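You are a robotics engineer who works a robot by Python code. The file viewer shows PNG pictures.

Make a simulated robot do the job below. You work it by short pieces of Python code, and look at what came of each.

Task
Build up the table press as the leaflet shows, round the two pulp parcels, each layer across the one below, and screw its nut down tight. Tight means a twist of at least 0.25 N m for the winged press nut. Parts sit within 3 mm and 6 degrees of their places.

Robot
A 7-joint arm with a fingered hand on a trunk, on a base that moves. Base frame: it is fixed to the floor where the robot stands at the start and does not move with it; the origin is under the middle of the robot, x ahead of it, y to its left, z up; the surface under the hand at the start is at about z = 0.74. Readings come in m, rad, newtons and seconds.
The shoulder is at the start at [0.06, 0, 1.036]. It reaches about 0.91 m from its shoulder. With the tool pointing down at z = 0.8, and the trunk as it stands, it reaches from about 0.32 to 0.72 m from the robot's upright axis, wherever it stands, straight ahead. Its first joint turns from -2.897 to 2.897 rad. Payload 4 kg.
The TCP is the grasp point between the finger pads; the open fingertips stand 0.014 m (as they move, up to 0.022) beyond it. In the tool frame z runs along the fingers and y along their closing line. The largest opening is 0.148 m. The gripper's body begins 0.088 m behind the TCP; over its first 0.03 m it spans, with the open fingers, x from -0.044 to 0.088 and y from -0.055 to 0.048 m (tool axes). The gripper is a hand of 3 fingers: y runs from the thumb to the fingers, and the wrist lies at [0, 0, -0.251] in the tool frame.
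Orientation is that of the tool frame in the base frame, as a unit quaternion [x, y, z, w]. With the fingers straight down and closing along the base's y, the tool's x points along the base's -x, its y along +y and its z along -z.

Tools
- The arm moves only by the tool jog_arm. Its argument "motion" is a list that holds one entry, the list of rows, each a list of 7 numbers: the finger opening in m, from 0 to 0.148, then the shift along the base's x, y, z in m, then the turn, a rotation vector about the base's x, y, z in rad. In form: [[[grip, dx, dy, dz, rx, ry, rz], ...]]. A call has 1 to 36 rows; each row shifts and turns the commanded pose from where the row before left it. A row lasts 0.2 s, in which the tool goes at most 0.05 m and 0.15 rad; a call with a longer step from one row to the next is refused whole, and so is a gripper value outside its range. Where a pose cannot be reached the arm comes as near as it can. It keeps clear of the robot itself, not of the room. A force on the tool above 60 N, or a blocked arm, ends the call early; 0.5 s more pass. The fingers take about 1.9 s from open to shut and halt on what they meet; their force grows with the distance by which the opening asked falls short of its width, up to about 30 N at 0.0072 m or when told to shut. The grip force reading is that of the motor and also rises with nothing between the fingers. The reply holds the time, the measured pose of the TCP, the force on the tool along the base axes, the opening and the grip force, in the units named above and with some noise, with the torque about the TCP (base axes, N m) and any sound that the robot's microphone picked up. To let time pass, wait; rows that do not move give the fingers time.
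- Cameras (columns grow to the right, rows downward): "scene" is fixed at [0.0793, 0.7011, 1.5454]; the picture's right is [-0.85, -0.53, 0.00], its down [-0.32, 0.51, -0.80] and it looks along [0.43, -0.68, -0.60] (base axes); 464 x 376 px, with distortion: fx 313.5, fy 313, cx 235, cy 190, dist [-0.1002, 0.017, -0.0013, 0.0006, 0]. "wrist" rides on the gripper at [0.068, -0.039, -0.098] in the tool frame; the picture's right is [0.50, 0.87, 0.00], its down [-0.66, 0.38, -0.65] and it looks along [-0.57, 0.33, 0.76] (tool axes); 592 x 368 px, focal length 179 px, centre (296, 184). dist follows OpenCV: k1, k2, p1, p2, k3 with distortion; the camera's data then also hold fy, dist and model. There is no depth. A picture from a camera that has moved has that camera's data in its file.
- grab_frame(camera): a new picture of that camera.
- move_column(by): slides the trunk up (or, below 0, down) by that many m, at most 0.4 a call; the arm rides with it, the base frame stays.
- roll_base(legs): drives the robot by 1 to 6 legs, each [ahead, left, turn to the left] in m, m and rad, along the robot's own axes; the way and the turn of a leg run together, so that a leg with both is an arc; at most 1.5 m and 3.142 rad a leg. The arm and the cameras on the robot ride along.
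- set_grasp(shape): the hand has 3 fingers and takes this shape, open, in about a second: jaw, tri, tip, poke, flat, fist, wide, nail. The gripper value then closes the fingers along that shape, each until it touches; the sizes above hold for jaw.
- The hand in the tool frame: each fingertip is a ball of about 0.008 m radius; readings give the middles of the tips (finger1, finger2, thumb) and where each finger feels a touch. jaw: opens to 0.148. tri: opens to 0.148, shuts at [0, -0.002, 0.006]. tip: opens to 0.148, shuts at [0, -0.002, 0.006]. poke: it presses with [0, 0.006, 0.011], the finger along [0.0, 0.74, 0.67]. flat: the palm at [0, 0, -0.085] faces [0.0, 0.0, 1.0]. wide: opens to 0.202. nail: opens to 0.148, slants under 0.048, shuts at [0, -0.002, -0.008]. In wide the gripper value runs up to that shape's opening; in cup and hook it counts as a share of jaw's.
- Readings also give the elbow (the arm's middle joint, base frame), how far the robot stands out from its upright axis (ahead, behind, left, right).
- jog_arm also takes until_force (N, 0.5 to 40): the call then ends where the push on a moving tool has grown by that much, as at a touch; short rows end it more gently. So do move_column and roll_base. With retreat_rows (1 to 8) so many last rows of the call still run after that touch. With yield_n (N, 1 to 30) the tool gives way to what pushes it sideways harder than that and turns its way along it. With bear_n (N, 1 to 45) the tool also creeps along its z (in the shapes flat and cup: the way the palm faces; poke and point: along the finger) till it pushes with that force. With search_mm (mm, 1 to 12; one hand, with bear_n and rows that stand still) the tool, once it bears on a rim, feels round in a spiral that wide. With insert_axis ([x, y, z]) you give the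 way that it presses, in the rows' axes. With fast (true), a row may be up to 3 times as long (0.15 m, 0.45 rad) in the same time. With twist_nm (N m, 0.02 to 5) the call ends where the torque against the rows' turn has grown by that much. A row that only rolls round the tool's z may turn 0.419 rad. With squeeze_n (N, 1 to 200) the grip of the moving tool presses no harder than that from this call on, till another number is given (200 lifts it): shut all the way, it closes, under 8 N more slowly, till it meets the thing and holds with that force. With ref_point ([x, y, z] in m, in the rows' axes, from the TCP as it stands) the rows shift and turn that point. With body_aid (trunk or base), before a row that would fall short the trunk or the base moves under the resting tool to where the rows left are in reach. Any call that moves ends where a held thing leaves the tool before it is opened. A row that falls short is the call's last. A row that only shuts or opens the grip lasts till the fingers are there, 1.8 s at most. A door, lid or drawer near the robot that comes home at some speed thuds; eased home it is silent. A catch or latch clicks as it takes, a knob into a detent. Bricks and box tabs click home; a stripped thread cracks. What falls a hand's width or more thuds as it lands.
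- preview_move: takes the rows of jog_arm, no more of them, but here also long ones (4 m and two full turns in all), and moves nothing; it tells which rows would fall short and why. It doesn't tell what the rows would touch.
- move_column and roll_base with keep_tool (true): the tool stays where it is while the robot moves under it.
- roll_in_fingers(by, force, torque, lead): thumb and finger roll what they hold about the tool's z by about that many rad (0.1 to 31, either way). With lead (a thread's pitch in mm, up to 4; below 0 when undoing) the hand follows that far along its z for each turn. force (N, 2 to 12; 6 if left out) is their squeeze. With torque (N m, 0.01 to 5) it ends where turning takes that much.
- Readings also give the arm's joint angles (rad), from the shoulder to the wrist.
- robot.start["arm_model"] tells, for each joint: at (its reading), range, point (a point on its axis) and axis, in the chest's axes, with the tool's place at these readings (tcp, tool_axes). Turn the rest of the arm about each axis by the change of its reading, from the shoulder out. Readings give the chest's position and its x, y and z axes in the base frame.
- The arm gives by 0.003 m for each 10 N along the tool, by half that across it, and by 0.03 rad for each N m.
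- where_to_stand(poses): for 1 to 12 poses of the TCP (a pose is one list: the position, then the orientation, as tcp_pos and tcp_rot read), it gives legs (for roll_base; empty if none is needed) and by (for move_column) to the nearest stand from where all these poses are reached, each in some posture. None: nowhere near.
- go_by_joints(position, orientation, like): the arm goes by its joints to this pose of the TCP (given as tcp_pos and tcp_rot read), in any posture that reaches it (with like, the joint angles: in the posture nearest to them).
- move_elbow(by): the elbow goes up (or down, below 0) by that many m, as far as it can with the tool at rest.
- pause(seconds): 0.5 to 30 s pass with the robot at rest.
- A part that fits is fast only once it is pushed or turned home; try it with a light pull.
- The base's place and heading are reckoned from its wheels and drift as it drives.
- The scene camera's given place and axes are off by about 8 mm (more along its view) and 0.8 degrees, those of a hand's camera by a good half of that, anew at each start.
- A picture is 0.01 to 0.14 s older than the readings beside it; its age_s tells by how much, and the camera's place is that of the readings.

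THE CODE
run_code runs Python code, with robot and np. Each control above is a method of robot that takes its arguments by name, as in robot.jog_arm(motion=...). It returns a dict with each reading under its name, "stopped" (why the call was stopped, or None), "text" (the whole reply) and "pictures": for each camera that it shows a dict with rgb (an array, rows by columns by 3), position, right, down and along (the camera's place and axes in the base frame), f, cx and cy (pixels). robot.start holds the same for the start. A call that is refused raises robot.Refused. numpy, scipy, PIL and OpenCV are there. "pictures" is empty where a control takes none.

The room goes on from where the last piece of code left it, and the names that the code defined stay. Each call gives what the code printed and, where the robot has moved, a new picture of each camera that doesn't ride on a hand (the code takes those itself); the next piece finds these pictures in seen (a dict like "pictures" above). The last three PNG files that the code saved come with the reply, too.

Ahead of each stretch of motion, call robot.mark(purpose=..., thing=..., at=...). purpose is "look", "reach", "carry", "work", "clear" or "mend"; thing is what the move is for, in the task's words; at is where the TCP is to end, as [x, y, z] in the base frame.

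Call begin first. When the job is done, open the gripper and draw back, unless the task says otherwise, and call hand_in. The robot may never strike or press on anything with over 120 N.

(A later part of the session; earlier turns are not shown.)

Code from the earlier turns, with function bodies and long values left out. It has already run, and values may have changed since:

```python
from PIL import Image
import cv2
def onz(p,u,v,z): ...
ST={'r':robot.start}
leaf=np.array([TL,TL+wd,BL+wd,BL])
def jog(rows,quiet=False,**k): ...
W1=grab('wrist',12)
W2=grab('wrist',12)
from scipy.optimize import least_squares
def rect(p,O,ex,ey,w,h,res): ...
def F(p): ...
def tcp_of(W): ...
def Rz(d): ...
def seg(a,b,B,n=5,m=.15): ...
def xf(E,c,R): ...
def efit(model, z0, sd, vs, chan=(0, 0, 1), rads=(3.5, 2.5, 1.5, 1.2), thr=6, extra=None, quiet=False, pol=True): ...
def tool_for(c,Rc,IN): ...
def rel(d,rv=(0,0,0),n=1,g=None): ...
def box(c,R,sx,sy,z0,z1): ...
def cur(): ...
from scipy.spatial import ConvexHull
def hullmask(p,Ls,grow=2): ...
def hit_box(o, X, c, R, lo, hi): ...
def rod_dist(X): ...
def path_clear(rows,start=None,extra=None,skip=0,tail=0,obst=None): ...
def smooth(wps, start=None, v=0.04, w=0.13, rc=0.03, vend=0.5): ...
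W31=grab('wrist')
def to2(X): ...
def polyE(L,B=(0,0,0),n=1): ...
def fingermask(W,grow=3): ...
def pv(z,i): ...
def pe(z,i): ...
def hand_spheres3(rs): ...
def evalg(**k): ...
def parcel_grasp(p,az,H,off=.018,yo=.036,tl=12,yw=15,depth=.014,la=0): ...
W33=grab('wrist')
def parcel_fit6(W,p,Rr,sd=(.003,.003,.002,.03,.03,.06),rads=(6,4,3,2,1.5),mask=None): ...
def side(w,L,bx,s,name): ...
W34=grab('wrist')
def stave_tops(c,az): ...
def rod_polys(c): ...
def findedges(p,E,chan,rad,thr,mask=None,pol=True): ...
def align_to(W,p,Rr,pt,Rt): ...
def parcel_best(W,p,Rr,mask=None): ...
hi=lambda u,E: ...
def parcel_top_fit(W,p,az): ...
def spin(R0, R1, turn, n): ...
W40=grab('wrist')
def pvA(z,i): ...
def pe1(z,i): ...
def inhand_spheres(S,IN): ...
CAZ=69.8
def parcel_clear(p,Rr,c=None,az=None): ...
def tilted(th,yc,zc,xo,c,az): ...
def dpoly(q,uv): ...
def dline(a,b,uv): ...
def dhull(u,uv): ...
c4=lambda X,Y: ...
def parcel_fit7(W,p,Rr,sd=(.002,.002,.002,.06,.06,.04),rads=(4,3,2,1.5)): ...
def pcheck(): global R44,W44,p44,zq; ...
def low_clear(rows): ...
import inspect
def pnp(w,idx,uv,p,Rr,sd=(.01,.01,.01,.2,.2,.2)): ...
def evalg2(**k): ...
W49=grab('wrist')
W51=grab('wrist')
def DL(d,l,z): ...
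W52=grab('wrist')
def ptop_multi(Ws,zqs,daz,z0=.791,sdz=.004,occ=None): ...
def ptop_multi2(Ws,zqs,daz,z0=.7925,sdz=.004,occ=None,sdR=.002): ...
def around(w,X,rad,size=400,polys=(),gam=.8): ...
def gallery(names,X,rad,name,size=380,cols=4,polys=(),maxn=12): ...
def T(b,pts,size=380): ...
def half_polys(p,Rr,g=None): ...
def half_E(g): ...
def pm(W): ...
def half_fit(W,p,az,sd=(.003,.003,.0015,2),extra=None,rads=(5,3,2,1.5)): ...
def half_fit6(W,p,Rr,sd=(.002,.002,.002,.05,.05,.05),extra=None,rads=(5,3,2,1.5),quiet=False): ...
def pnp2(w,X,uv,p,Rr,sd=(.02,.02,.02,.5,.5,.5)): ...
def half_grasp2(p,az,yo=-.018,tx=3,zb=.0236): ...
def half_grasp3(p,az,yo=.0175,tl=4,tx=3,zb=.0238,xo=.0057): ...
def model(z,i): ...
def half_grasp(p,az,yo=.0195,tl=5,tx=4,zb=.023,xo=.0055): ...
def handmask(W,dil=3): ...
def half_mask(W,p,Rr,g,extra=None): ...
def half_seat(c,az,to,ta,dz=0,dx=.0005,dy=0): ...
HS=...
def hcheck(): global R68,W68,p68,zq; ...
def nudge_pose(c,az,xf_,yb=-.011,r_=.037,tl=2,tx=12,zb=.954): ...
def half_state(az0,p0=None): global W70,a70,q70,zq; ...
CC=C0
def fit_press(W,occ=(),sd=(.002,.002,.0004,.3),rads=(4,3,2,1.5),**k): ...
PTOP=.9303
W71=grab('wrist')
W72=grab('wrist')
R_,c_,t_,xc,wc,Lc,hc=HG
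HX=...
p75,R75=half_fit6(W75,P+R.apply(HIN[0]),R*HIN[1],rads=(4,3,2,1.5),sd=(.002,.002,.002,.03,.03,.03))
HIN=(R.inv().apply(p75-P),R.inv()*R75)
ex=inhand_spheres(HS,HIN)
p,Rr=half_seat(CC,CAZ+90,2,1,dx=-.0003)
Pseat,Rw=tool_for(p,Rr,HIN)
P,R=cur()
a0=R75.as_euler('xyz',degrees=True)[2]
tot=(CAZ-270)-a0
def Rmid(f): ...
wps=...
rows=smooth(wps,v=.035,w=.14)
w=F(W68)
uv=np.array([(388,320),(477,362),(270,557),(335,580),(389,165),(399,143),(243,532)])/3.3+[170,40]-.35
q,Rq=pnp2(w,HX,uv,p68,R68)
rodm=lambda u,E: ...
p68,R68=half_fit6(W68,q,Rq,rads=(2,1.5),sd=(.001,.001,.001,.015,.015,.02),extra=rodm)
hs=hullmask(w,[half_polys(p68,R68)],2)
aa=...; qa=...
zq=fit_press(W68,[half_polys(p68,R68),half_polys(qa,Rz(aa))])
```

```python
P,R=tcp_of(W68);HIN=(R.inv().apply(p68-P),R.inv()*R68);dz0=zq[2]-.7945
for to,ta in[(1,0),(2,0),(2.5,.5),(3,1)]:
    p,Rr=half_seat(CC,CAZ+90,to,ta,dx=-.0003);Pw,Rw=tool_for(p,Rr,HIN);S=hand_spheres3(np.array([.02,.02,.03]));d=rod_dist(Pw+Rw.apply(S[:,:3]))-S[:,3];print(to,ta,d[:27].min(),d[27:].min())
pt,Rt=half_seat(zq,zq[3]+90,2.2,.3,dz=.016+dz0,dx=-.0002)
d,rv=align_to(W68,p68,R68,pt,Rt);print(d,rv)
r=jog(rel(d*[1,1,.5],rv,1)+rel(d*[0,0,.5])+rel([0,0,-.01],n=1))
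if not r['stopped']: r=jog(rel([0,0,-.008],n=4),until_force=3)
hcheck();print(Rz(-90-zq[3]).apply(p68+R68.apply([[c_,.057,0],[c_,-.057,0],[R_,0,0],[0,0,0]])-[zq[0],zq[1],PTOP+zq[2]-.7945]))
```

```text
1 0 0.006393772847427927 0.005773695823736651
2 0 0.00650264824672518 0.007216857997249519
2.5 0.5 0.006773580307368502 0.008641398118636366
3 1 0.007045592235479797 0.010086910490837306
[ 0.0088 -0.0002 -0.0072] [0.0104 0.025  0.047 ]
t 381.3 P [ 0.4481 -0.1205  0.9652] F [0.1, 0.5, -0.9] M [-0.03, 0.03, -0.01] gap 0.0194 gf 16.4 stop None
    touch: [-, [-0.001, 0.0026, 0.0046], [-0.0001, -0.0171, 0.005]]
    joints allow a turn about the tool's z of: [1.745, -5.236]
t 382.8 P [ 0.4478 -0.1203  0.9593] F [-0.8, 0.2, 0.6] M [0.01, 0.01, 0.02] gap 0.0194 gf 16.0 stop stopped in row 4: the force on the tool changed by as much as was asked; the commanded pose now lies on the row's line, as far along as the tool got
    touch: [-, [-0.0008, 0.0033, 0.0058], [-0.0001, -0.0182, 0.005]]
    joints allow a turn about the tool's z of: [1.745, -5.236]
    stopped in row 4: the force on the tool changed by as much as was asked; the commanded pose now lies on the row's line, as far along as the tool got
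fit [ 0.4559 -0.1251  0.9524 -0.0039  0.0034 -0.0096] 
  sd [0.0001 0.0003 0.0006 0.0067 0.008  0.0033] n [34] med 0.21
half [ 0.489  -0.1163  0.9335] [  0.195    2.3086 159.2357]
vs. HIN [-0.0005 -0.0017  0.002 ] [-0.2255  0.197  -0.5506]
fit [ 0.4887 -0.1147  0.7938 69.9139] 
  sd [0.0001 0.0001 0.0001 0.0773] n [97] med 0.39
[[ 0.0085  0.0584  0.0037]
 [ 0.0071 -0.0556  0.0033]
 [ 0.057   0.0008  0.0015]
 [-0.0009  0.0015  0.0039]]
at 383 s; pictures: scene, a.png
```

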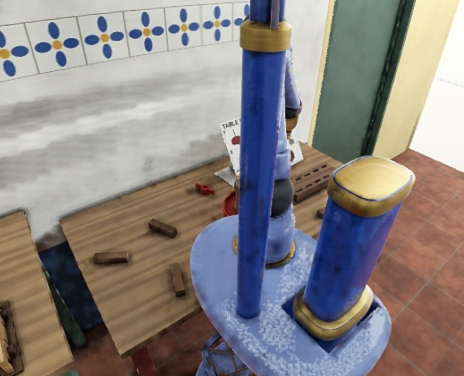

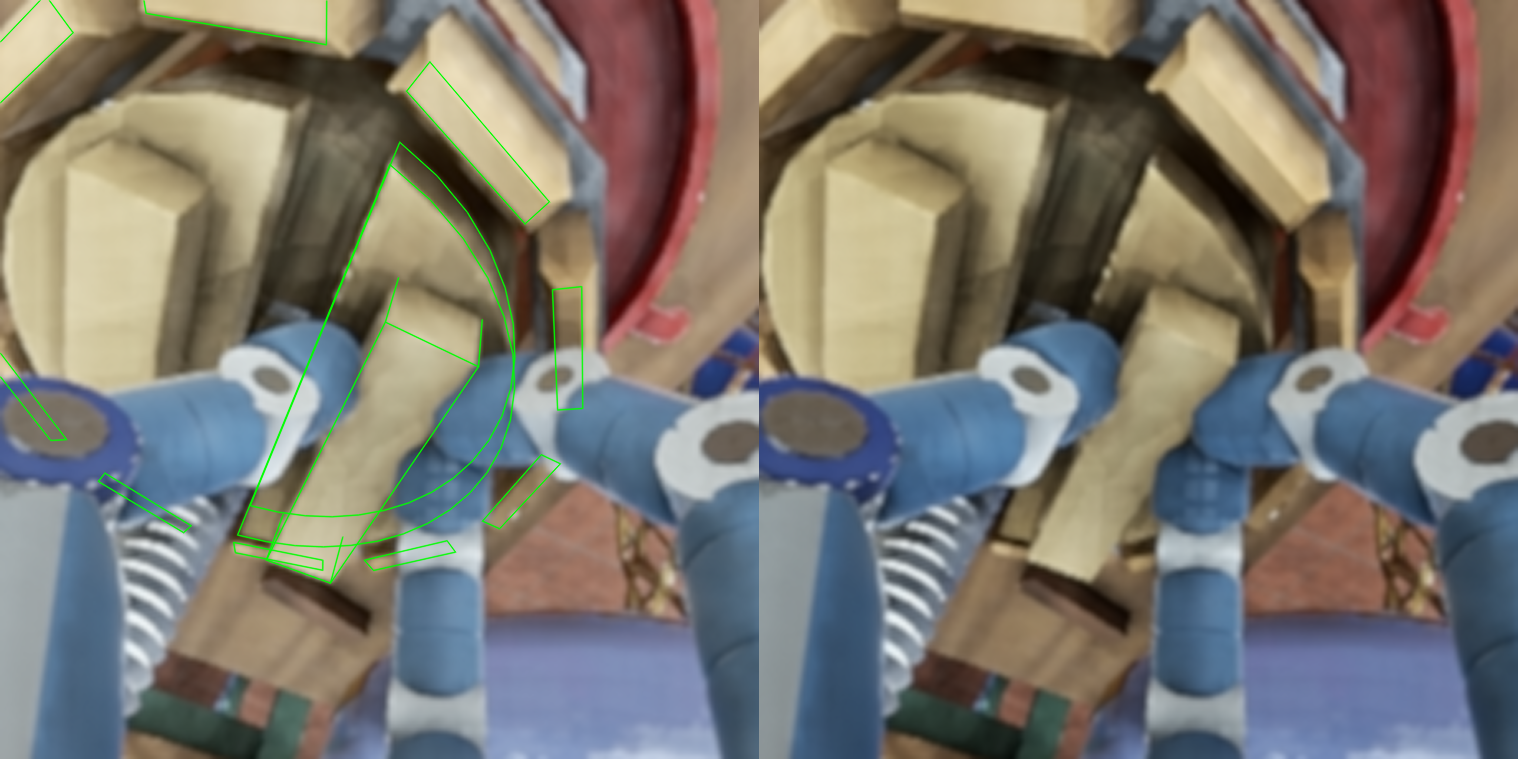

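```python
P,R=cur()
robot.mark(purpose='clear',thing='half plate',at=list(map(float,P+[0,0,.03])))
r=jog(rel([0,0,0],n=1,g=0),squeeze_n=3)
r=jog(rel([0,0,.0003],g=.042)+rel([0,0,.002],g=.042))
half_state(159.5,np.array([zq[0],zq[1],.9305]))
```

```text
t 383.5 P [ 0.4477 -0.1204  0.9593] F [0.5, -0.7, 0.9] M [0.02, 0.02, 0.04] gap 0.0197 gf 4.8 stop None
    mean force: [-0.46, 0.09, 1.1]
    touch: [-, [-0.0024, 0.002, 0.0049], [-0.0002, -0.0174, 0.005]]
    joints allow a turn about the tool's z of: [1.745, -5.236]
t 385.0 P [ 0.4489 -0.1213  0.9619] F [-0.1, -0.8, 0.5] M [0.0, -0.01, -0.02] gap 0.0424 gf 0.0 stop None
    joints allow a turn about the tool's z of: [1.745, -5.236]
fit [  0.4906  -0.1167   0.9321 157.6206] 
  sd [0.0001 0.0002 0.0003 0.1376] n [52] med 0.23
fit [ 0.4903 -0.1148  0.7948 69.9533] 
  sd [0.0001 0.0001 0.0001 0.0903] n [97] med 0.28
-> [[-0.001, 0.0017, 0.0018], [0.028, 0.0006, 0.0018]] -2.3327185410902587
tips [[0.0503, 0.0437, 0.0197], [0.0499, -0.0062, 0.0261], [0.0055, 0.0209, 0.0277]]
at 385 s; pictures: scene, a.png
```

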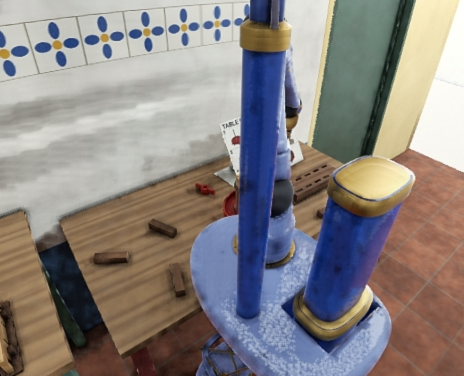

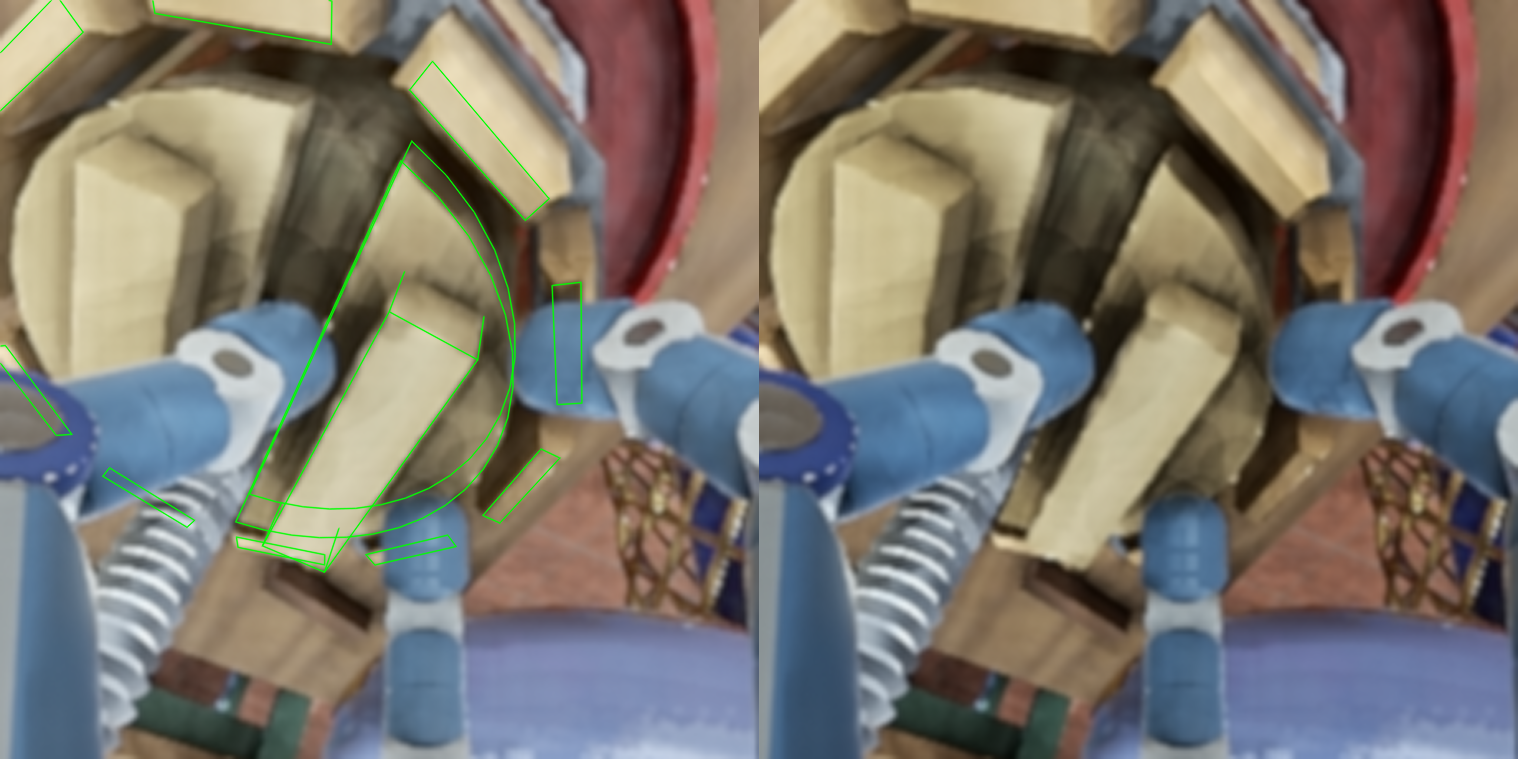

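```python
B1=DL(.65,.39,.755);B2=DL(.63,.59,.755);B3=DL(.42,.457,.755);B4=DL(.343,-.172,.755)
NS=['W31','W32','W33','W34','W35','W40','W41','W45','W47','W49','W51','W71','W72','W75']
gallery(NS,B1,.075,'a.png');gallery(NS,B2,.075,'b.png')
gallery(['W42','W43','W52','W68','W69','W38','W30','W36'],B4,.075,'c.png')
```

```text
at 385 s; pictures: a.png, b.png, c.png
```

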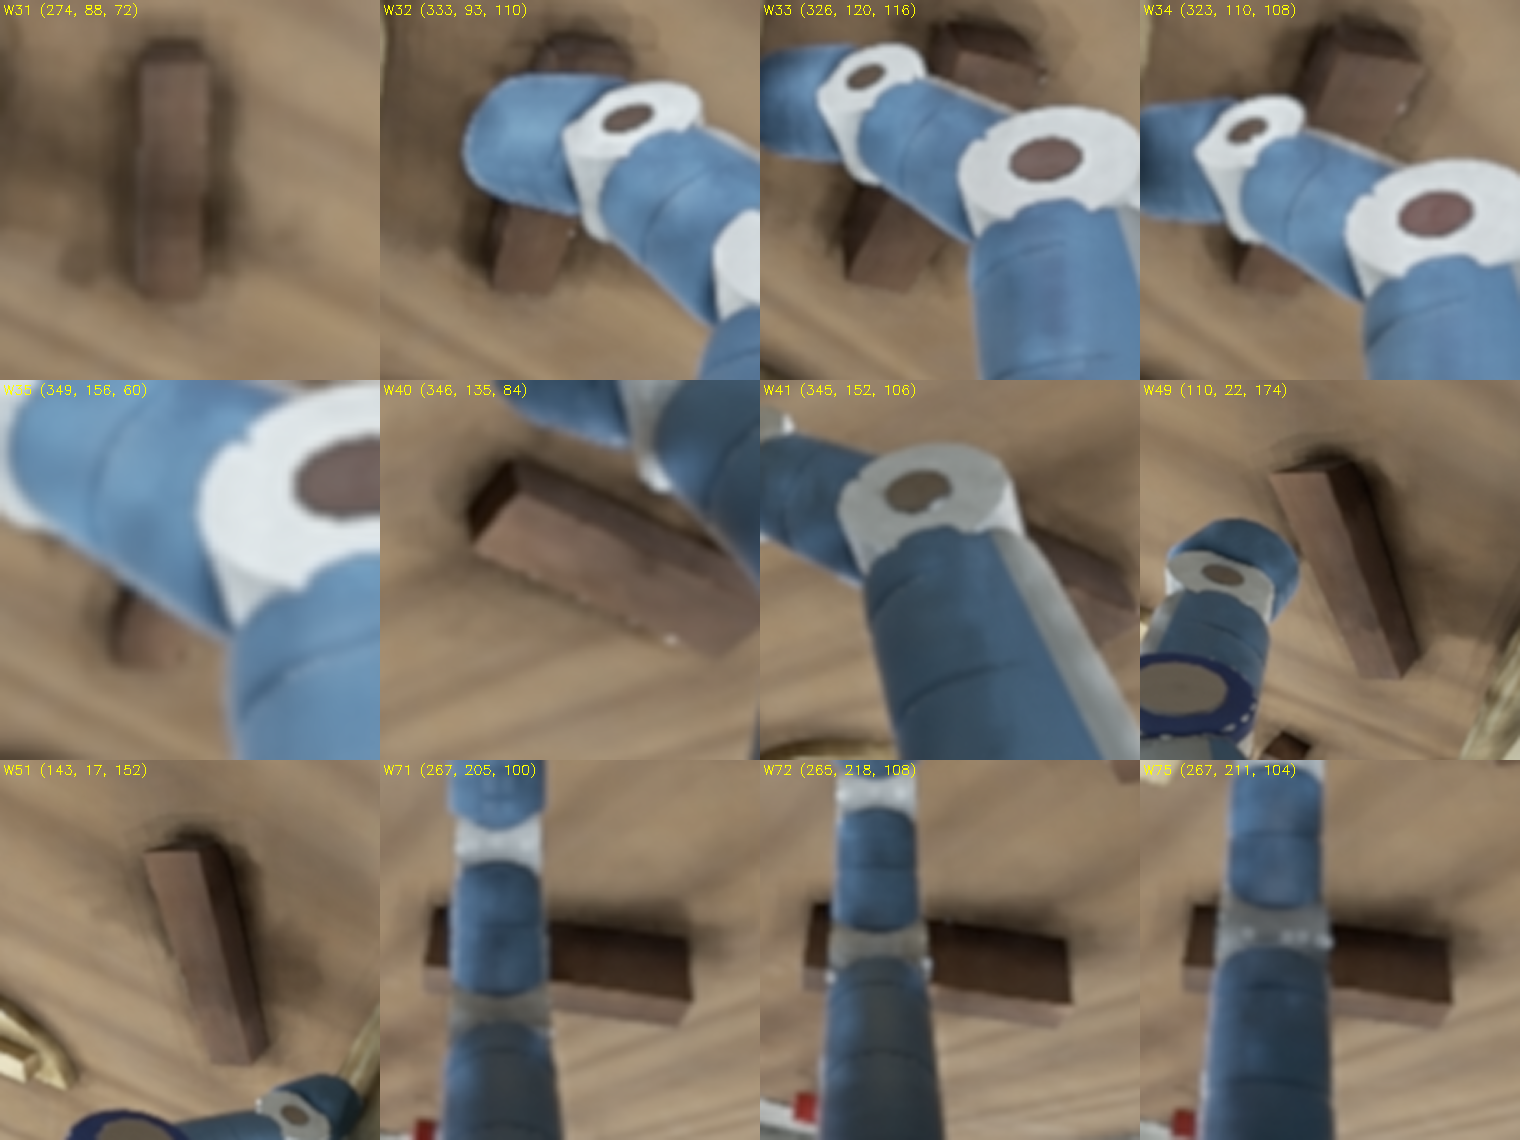

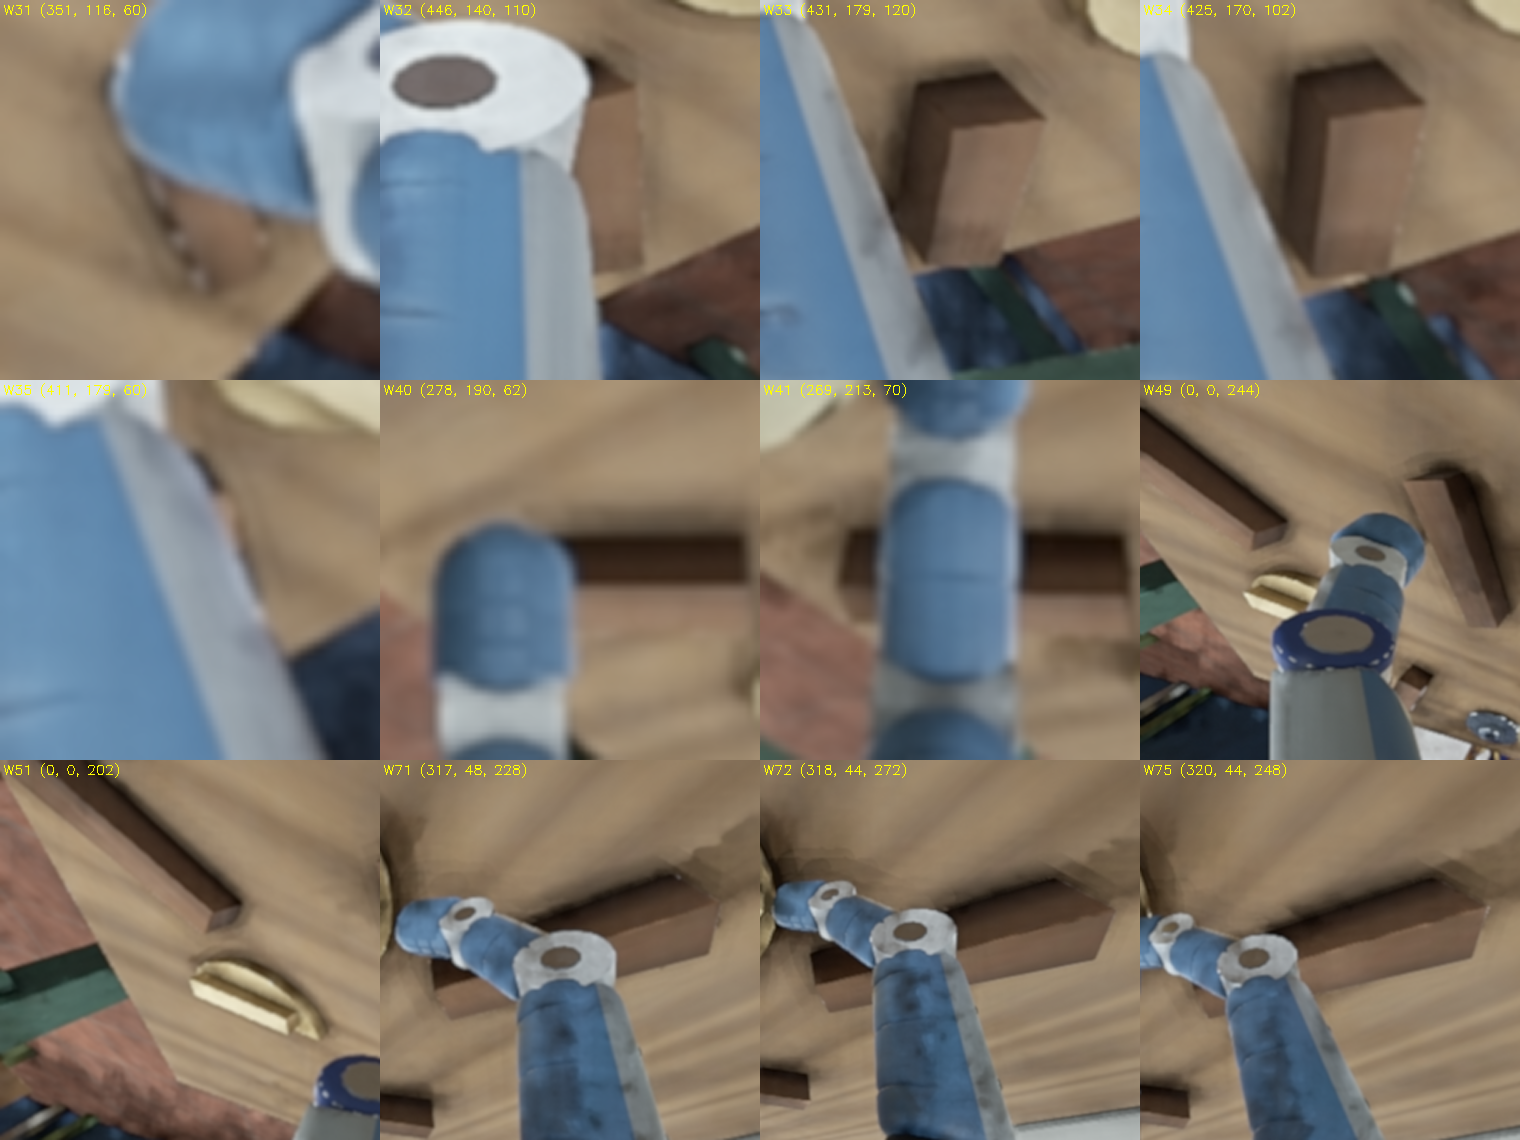

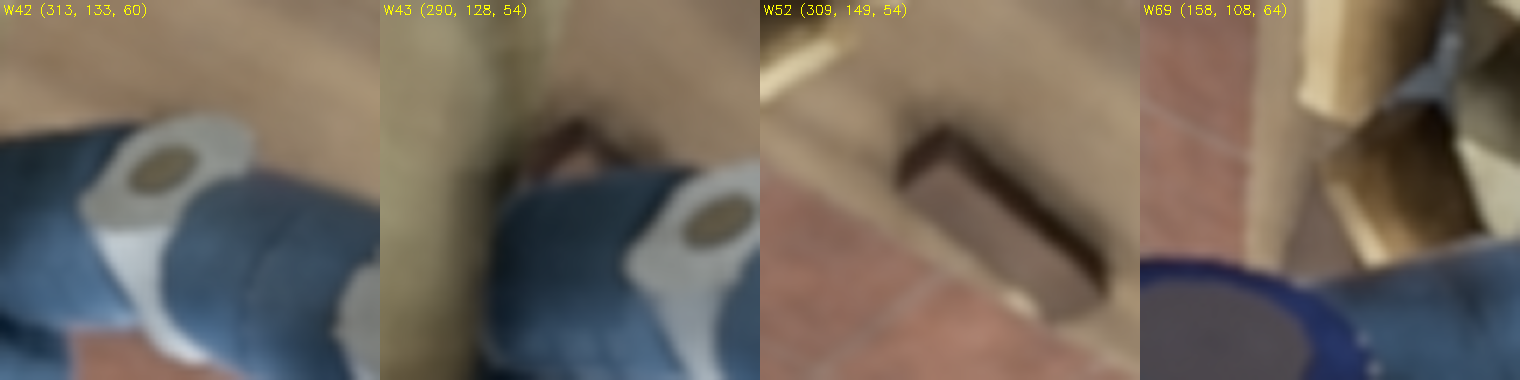

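```python
for W,b,pts in[(W49,(110,22,174),[(131,94),(186,89),(260,298),(222,295)]),(W51,(143,17,152),[(145,92),(198,89),(252,304),(209,302)]),(W33,(431,179,120),[(191,130),(285,119),(240,263),(168,263)]),(W34,(425,170,102),[(189,119),(285,102),(249,269),(173,276)]),(W52,(309,149,54),[(141,190),(185,155),(345,295),(295,322)])]:
    X=np.array([onz(F(W),*u,.7675) for u in T(b,pts)]);print(X[:,:2].round(4).tolist(),X.mean(0),np.linalg.norm(X-np.roll(X,1,0),axis=1))
BD=np.array([.11,.025,.025])
def blk_E(dim,vis,n=10):
    L,Wd,H=dim;q=np.array([[1,1],[1,-1],[-1,-1],[-1,1]])*[L/2,Wd/2];E=[]
    for i in range(4): E.append(seg([*q[i],H],[*q[(i+1)%4],H],[0,0,0],4 if i%2==0 else n+4,.2 if i%2==0 else .05))
    for i in range(4):
        if vis[i] or vis[i-1]: E.append(seg([*q[i],H*.35],[*q[i],H],[0,0,0],3,.2))
    return np.vstack(E)
def blk_vis(w,p,Rr,dim):
    o=Rr.inv().apply(w['position']-p);m=.012
    return [o[0]>dim[0]/2+m,o[1]<-dim[1]/2-m,o[0]<-dim[0]/2-m,o[1]>dim[1]/2+m]
def blk_polys(p,Rr,dim=None):
    dim=BD if dim is None else dim;return box(p,Rr,dim[0],dim[1],0,dim[2])
```

```text
[[0.7913, 0.148], [0.7948, 0.1213], [0.6869, 0.1139], [0.6857, 0.1389]] [0.7397 0.1305 0.7675] [0.106  0.0269 0.1081 0.025 ]
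[[0.7911, 0.1486], [0.7943, 0.1221], [0.6865, 0.114], [0.6837, 0.1425]] [0.7389 0.1318 0.7675] [0.1076 0.0266 0.1081 0.0287]
[[0.7513, 0.2879], [0.7343, 0.3091], [0.8182, 0.3782], [0.8325, 0.3554]] [0.7841 0.3326 0.7675] [0.1055 0.0272 0.1087 0.027 ]
[[0.7501, 0.2893], [0.7323, 0.3095], [0.815, 0.3772], [0.8321, 0.3571]] [0.7823 0.3333 0.7675] [0.1064 0.0269 0.1069 0.0264]
[[0.27, -0.2535], [0.2937, -0.2639], [0.2397, -0.3564], [0.216, -0.3438]] [ 0.2549 -0.3044  0.7675] [0.1052 0.0259 0.1071 0.0268]
at 385 s; pictures: none, as the robot has not moved
```

```python
BD=np.array([.107,.0265,.025])
BP={1:(np.array([.7393,.131,.7425]),4.5),2:(np.array([.783,.333,.7425]),39.5),4:(np.array([.255,-.304,.7425]),59.5)}
views=[(W31,1),(W40,1),(W49,1),(W51,1),(W71,1),(W72,1),(W33,2),(W34,2),(W40,2),(W49,2),(W71,2),(W72,2)]
vis=[blk_vis(F(W),BP[k][0],Rz(BP[k][1]),BD) for W,k in views]
def inimg(W):
    hm=handmask(W);return lambda u,E:hm(u,E)&(u[:,0]>5)&(u[:,0]<586)&(u[:,1]>5)&(u[:,1]<330)
def model(z,i):
    k=views[i][1]-1;return xf(blk_E(z[:3],vis[i]),np.array([*z[3+3*k:5+3*k],.7425])+z[9+3*i:12+3*i],Rz(z[5+3*k]))
z=efit(model,[*BD,*BP[1][0][:2],BP[1][1],*BP[2][0][:2],BP[2][1]]+[0]*36,[.002,.002,.003]+[.003,.003,2]*2+[.001,.001,.0005]*12,[(F(W),inimg(W)) for W,k in views],chan=None,rads=(4,3,2,1.5),thr=3,quiet=True)
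print(z[:9]);print([int(f[0].sum()) for f in ST['fs']])
ims=[around(F(W),BP[k][0]+[0,0,.012],.07,380,blk_polys(np.array([*z[3*k:2+3*k],.7425])+z[9+3*i:12+3*i],Rz(z[2+3*k]),z[:3]))[0] for i,(W,k) in enumerate(views)]
Image.fromarray(np.vstack([np.hstack(ims[i:i+4]) for i in(0,4,8)])).save('a.png')
```

```text
[ 0.1084  0.0267  0.0258  0.7386  0.1307  4.64    0.7835  0.3333 38.6098]
[40, 38, 44, 44, 28, 26, 35, 37, 23, 23, 26, 29]
at 385 s; pictures: a.png
```

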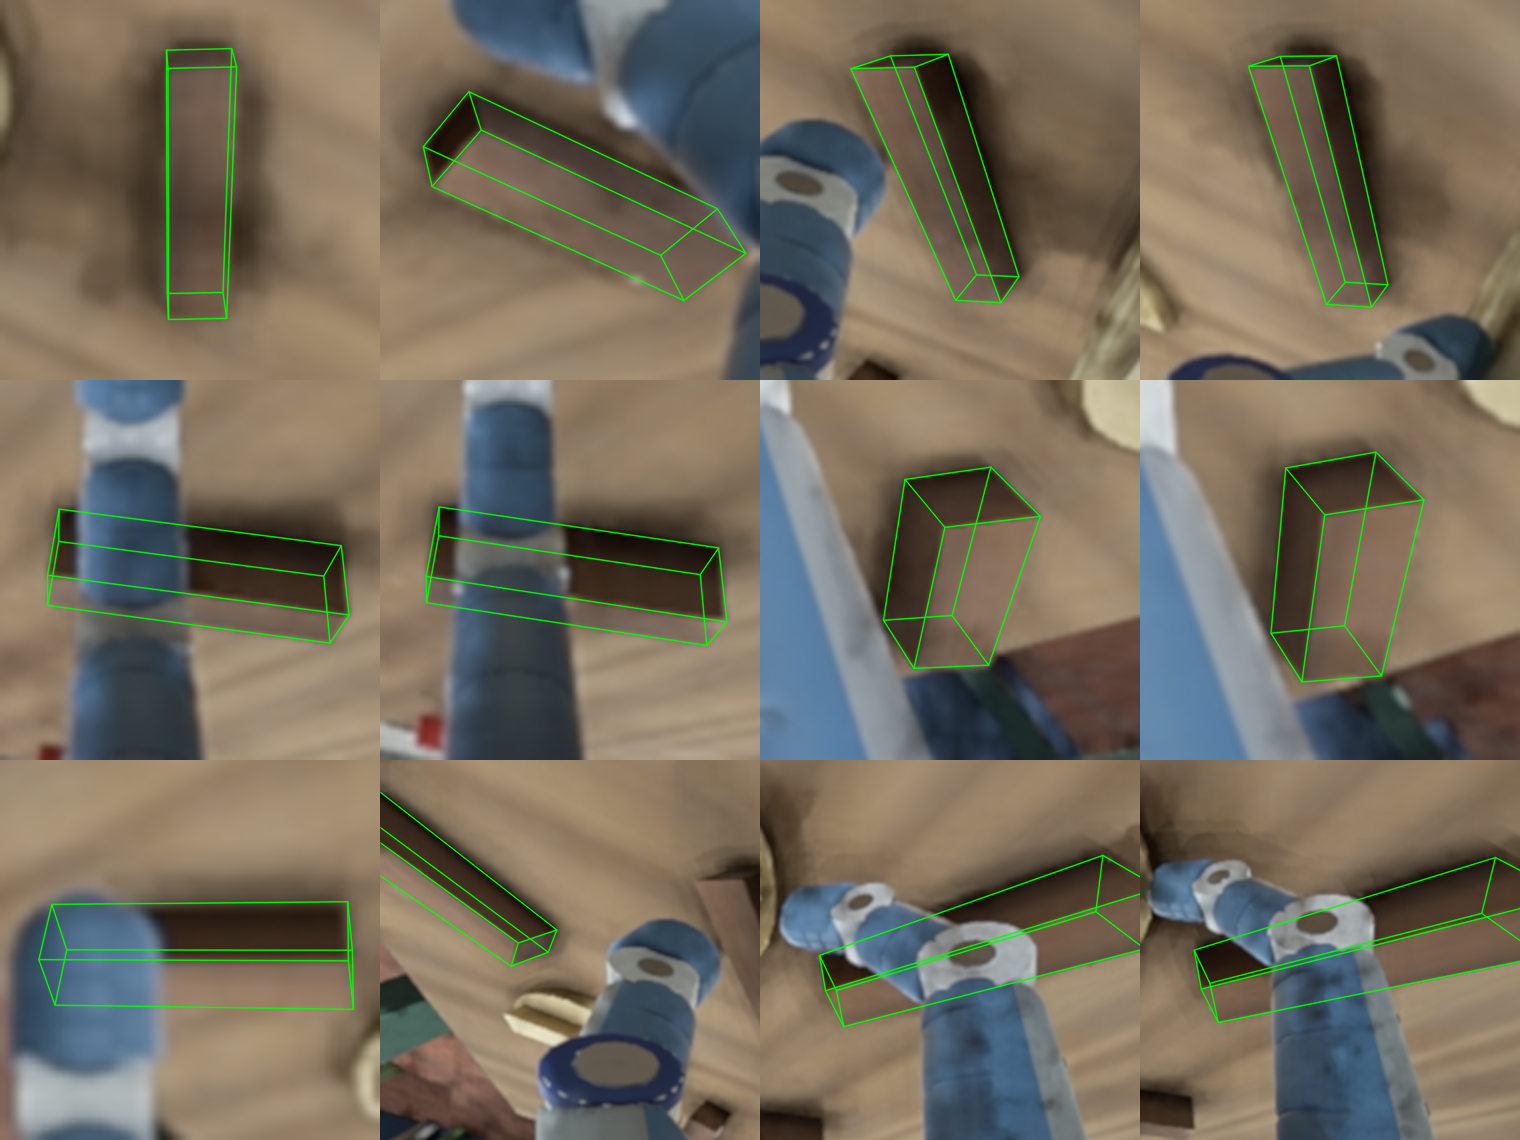

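```python
ims=[cv2.resize(globals()[n]['rgb'].astype(np.uint8),(888,552),interpolation=cv2.INTER_CUBIC) for n in['W1','W2','W52','W68']]
Image.fromarray(np.vstack([np.hstack(ims[:2]),np.hstack(ims[2:])])).save('b.png')
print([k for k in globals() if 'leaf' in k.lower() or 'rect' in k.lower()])
```

```text
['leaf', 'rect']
at 385 s; pictures: b.png
```

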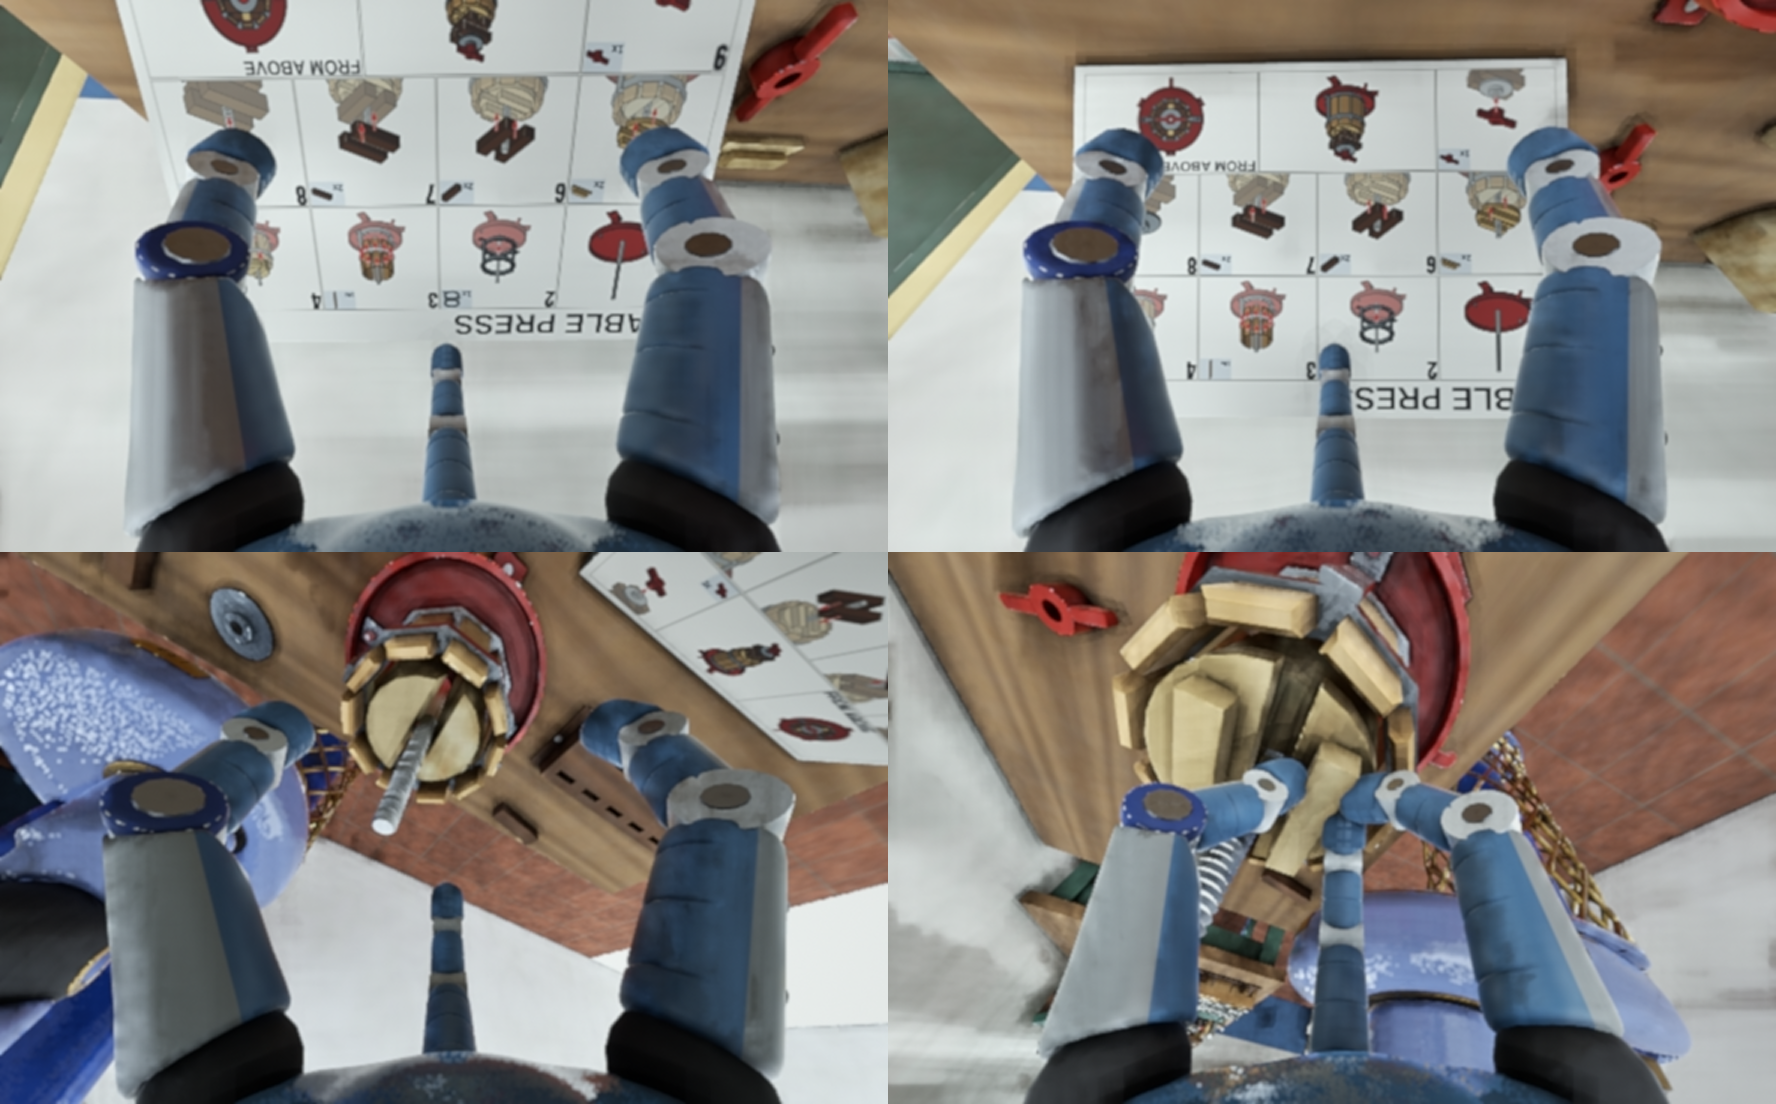

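```python
BD=z[:3].copy();BP[1]=(np.array([*z[3:5],.7425]),z[5]);BP[2]=(np.array([*z[6:8],.7425]),z[8])
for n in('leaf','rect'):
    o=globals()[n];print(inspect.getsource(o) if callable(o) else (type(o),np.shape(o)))
def cr(W,x0,y0,x1,y1,s):
    a=W['rgb'][y0:y1,x0:x1];a=cv2.resize(a,None,fx=s,fy=s,interpolation=cv2.INTER_LANCZOS4);return np.clip(255*(np.clip(a,0,255)/200)**.75,0,255).astype(np.uint8)[::-1,::-1]
Image.fromarray(np.hstack([cr(W1,210,50,280,120,10),cr(W1,300,50,370,120,10)])).save('a.png')
Image.fromarray(np.hstack([cr(W2,158,48,220,110,12),cr(W1,128,0,190,62,12)])).save('b.png')
```

```text
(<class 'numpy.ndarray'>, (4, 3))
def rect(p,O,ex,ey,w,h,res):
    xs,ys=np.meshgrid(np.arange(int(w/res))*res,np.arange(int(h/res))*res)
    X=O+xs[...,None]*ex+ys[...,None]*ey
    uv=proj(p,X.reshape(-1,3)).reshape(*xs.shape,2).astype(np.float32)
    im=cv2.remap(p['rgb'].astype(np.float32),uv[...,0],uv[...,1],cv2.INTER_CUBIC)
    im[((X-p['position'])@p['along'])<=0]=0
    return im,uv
at 385 s; pictures: a.png, b.png
```

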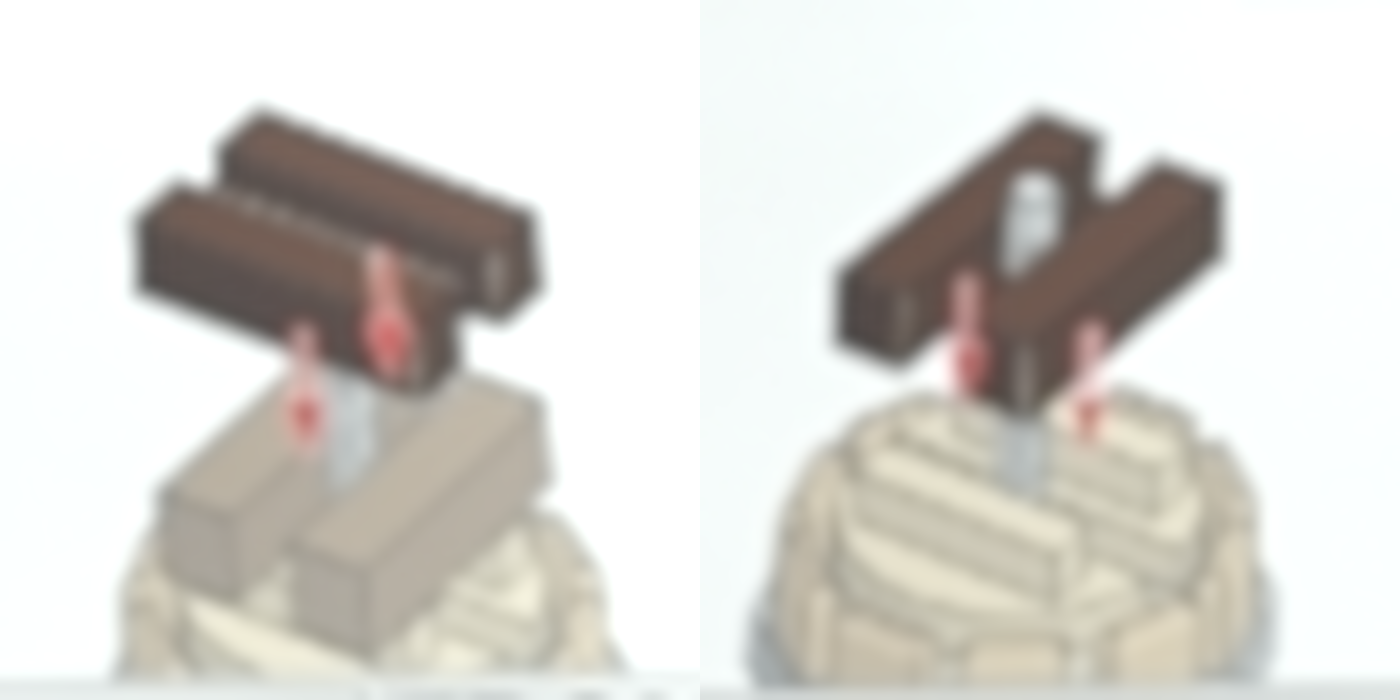

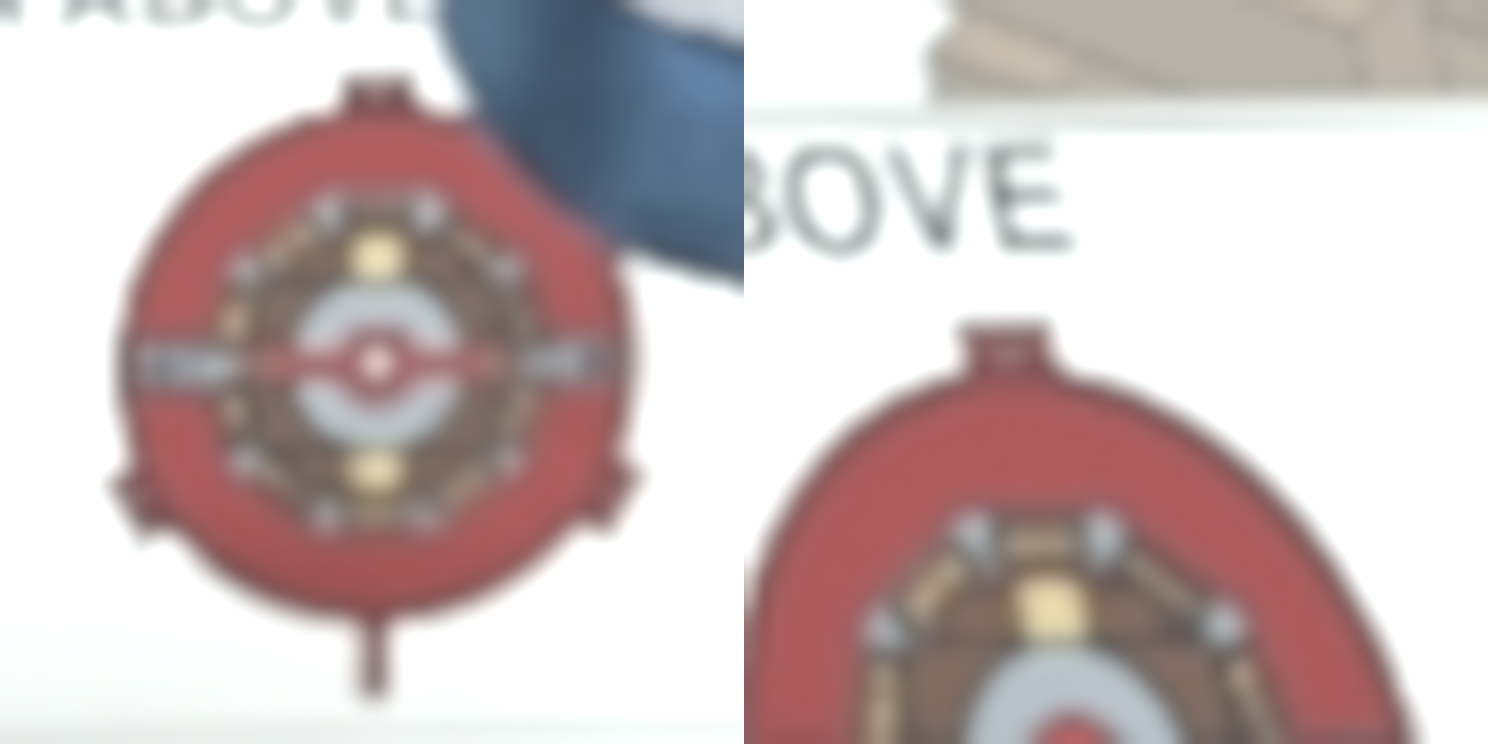

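```python
print(leaf)
ex_=(leaf[1]-leaf[0]);ey_=(leaf[3]-leaf[0]);print(np.linalg.norm(ex_),np.linalg.norm(ey_))
ex_/=np.linalg.norm(ex_);ey_-=ex_*(ey_@ex_);ey_/=np.linalg.norm(ey_)
ims=[rect(F(W),leaf[0]-.01*ex_-.01*ey_,ex_,ey_,.42,.32,.0005)[0] for W in(W1,W2)]
Image.fromarray(np.clip(np.hstack(ims)*1.25,0,255).astype(np.uint8)).save('a.png')
```

```text
[[ 0.775  -0.276   0.995 ]
 [ 0.6574 -0.6792  0.995 ]
 [ 0.5374 -0.6382  0.745 ]
 [ 0.655  -0.235   0.745 ]]
0.42 0.2803230279516829
at 385 s; pictures: a.png
```

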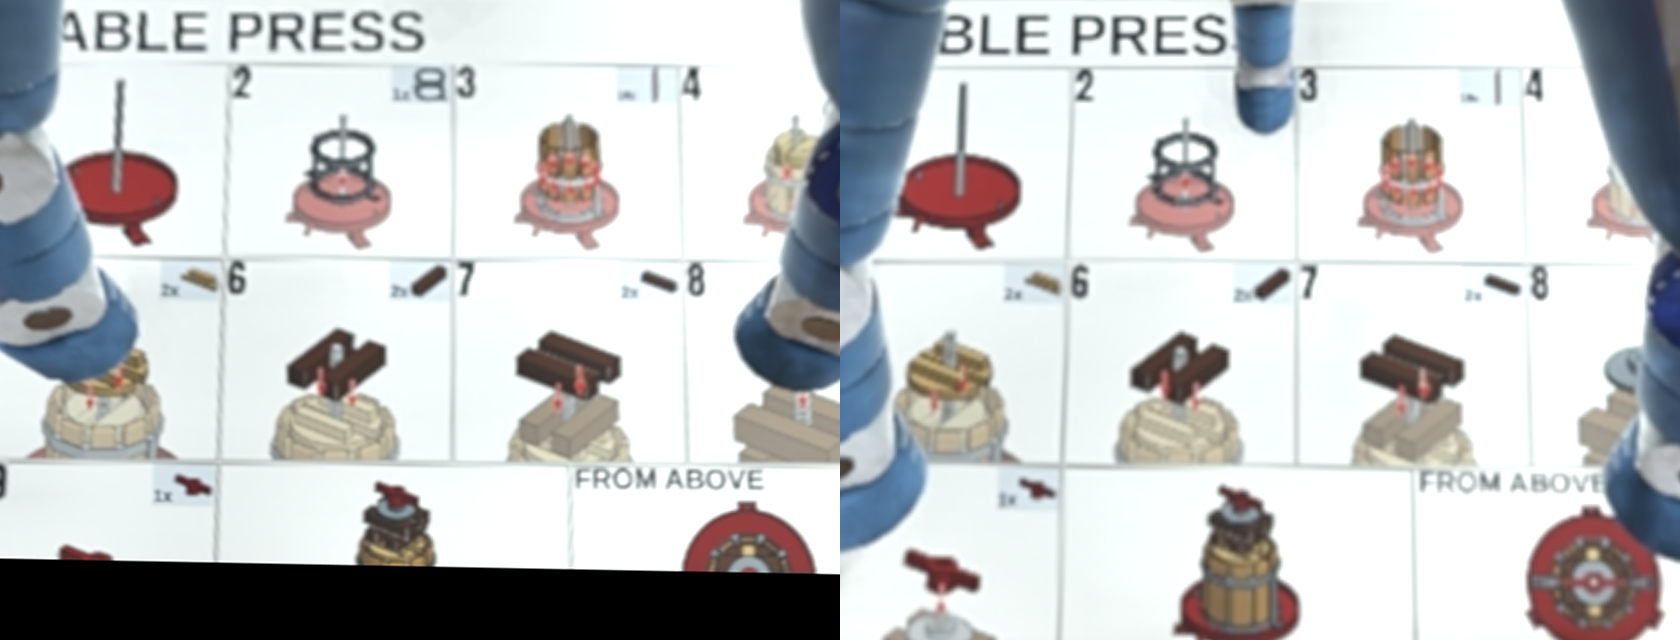

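```python
from scipy.ndimage import gaussian_filter
res_=.000125
def panel(W,x0,y0,w_=.065,h_=.05):
    return rect(F(W),leaf[0]+(x0-.01)*ex_+(y0-.01)*ey_,ex_,ey_,w_,h_,res_)[0]
def sdf_poly(U,xs,ys):
    H=ConvexHull(U);return np.max(H.equations[:,0,None,None]*xs+H.equations[:,1,None,None]*ys+H.equations[:,2,None,None],0)
outs=[];cube=np.array([[a,b,c] for a in(-.5,.5) for b in(-.5,.5) for c in(-.5,.5)])
for W,dx in((W1,0),(W2,.001)):
    Ps=[panel(W,.136+dx,.157),panel(W,.252+dx,.157)]
    ys,xs=np.mgrid[:Ps[0].shape[0],:Ps[0].shape[1]].astype(float);D=[];M=[]
    for a in Ps:
        g=a[...,1];wh=np.median(g[:30]);dk=np.percentile(g,6);D.append((wh-g)/(wh-dk))
        red=cv2.dilate(((a[...,0]-a[...,1])>32).astype(np.uint8),np.ones((21,21),np.uint8))>0
        M.append(~red&(ys<290))
    M[0]&=~((abs(xs-258)<42)&(ys>100));M[1]&=~((ys>245)&(xs>150)&(xs<330))
    def rend(z,k):
        A=z[:6].reshape(3,2)*1000;dim=np.array([BD[0],BD[1],BD[2]]);o=[]
        for s in(-1,1):
            X=cube*dim+[0,s*z[6],0];X=X if k==0 else X[:,[1,0,2]]
            o.append(sdf_poly(X@A*(1 if k==0 else z[13])+z[9+2*k:11+2*k],xs,ys))
        return gaussian_filter(np.clip(.5-(np.minimum(*o)-z[7])/2,0,1),abs(z[8]))
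    z0=np.array([1.85,-1.5,2.75,1.1,0,-2.7,.024,0,6,258,205,262,205,1.]);sc=np.array([.1]*6+[.001,1,1,3,3,3,3,.02])
    f=lambda y:np.concatenate([(rend(z0+y*sc,k)-np.clip(D[k],0,1))[M[k]][::7] for k in(0,1)]+[y[13:]*.2])
    s=least_squares(f,np.zeros(14),loss='soft_l1',f_scale=.15,diff_step=None,max_nfev=30);z=z0+s.x*sc;print(z.round(4),s.cost)
    for k in(0,1):
        a=np.clip(Ps[k]*1.25,0,255).astype(np.uint8).copy();cs=cv2.findContours((rend(z,k)>.5).astype(np.uint8),cv2.RETR_LIST,cv2.CHAIN_APPROX_NONE)[0];cv2.drawContours(a,cs,-1,(0,255,0),1);outs.append(a)
Image.fromarray(np.vstack([np.hstack(outs[:2]),np.hstack(outs[2:])])).save('a.png')
```

```text
[  1.8345  -1.3796   2.6067   0.9869   0.049   -2.8351   0.0244  -0.9553   8.451  256.3198 202.6219 256.2351 206.7845   0.9985] 16.90845636383698
[  1.8656  -1.398    2.6102   0.9944   0.0135  -2.9041   0.0242  -2.8402   9.8865 261.0536 217.6067 262.4016 220.847    0.9996] 26.04240476618555
at 385 s; pictures: a.png
```

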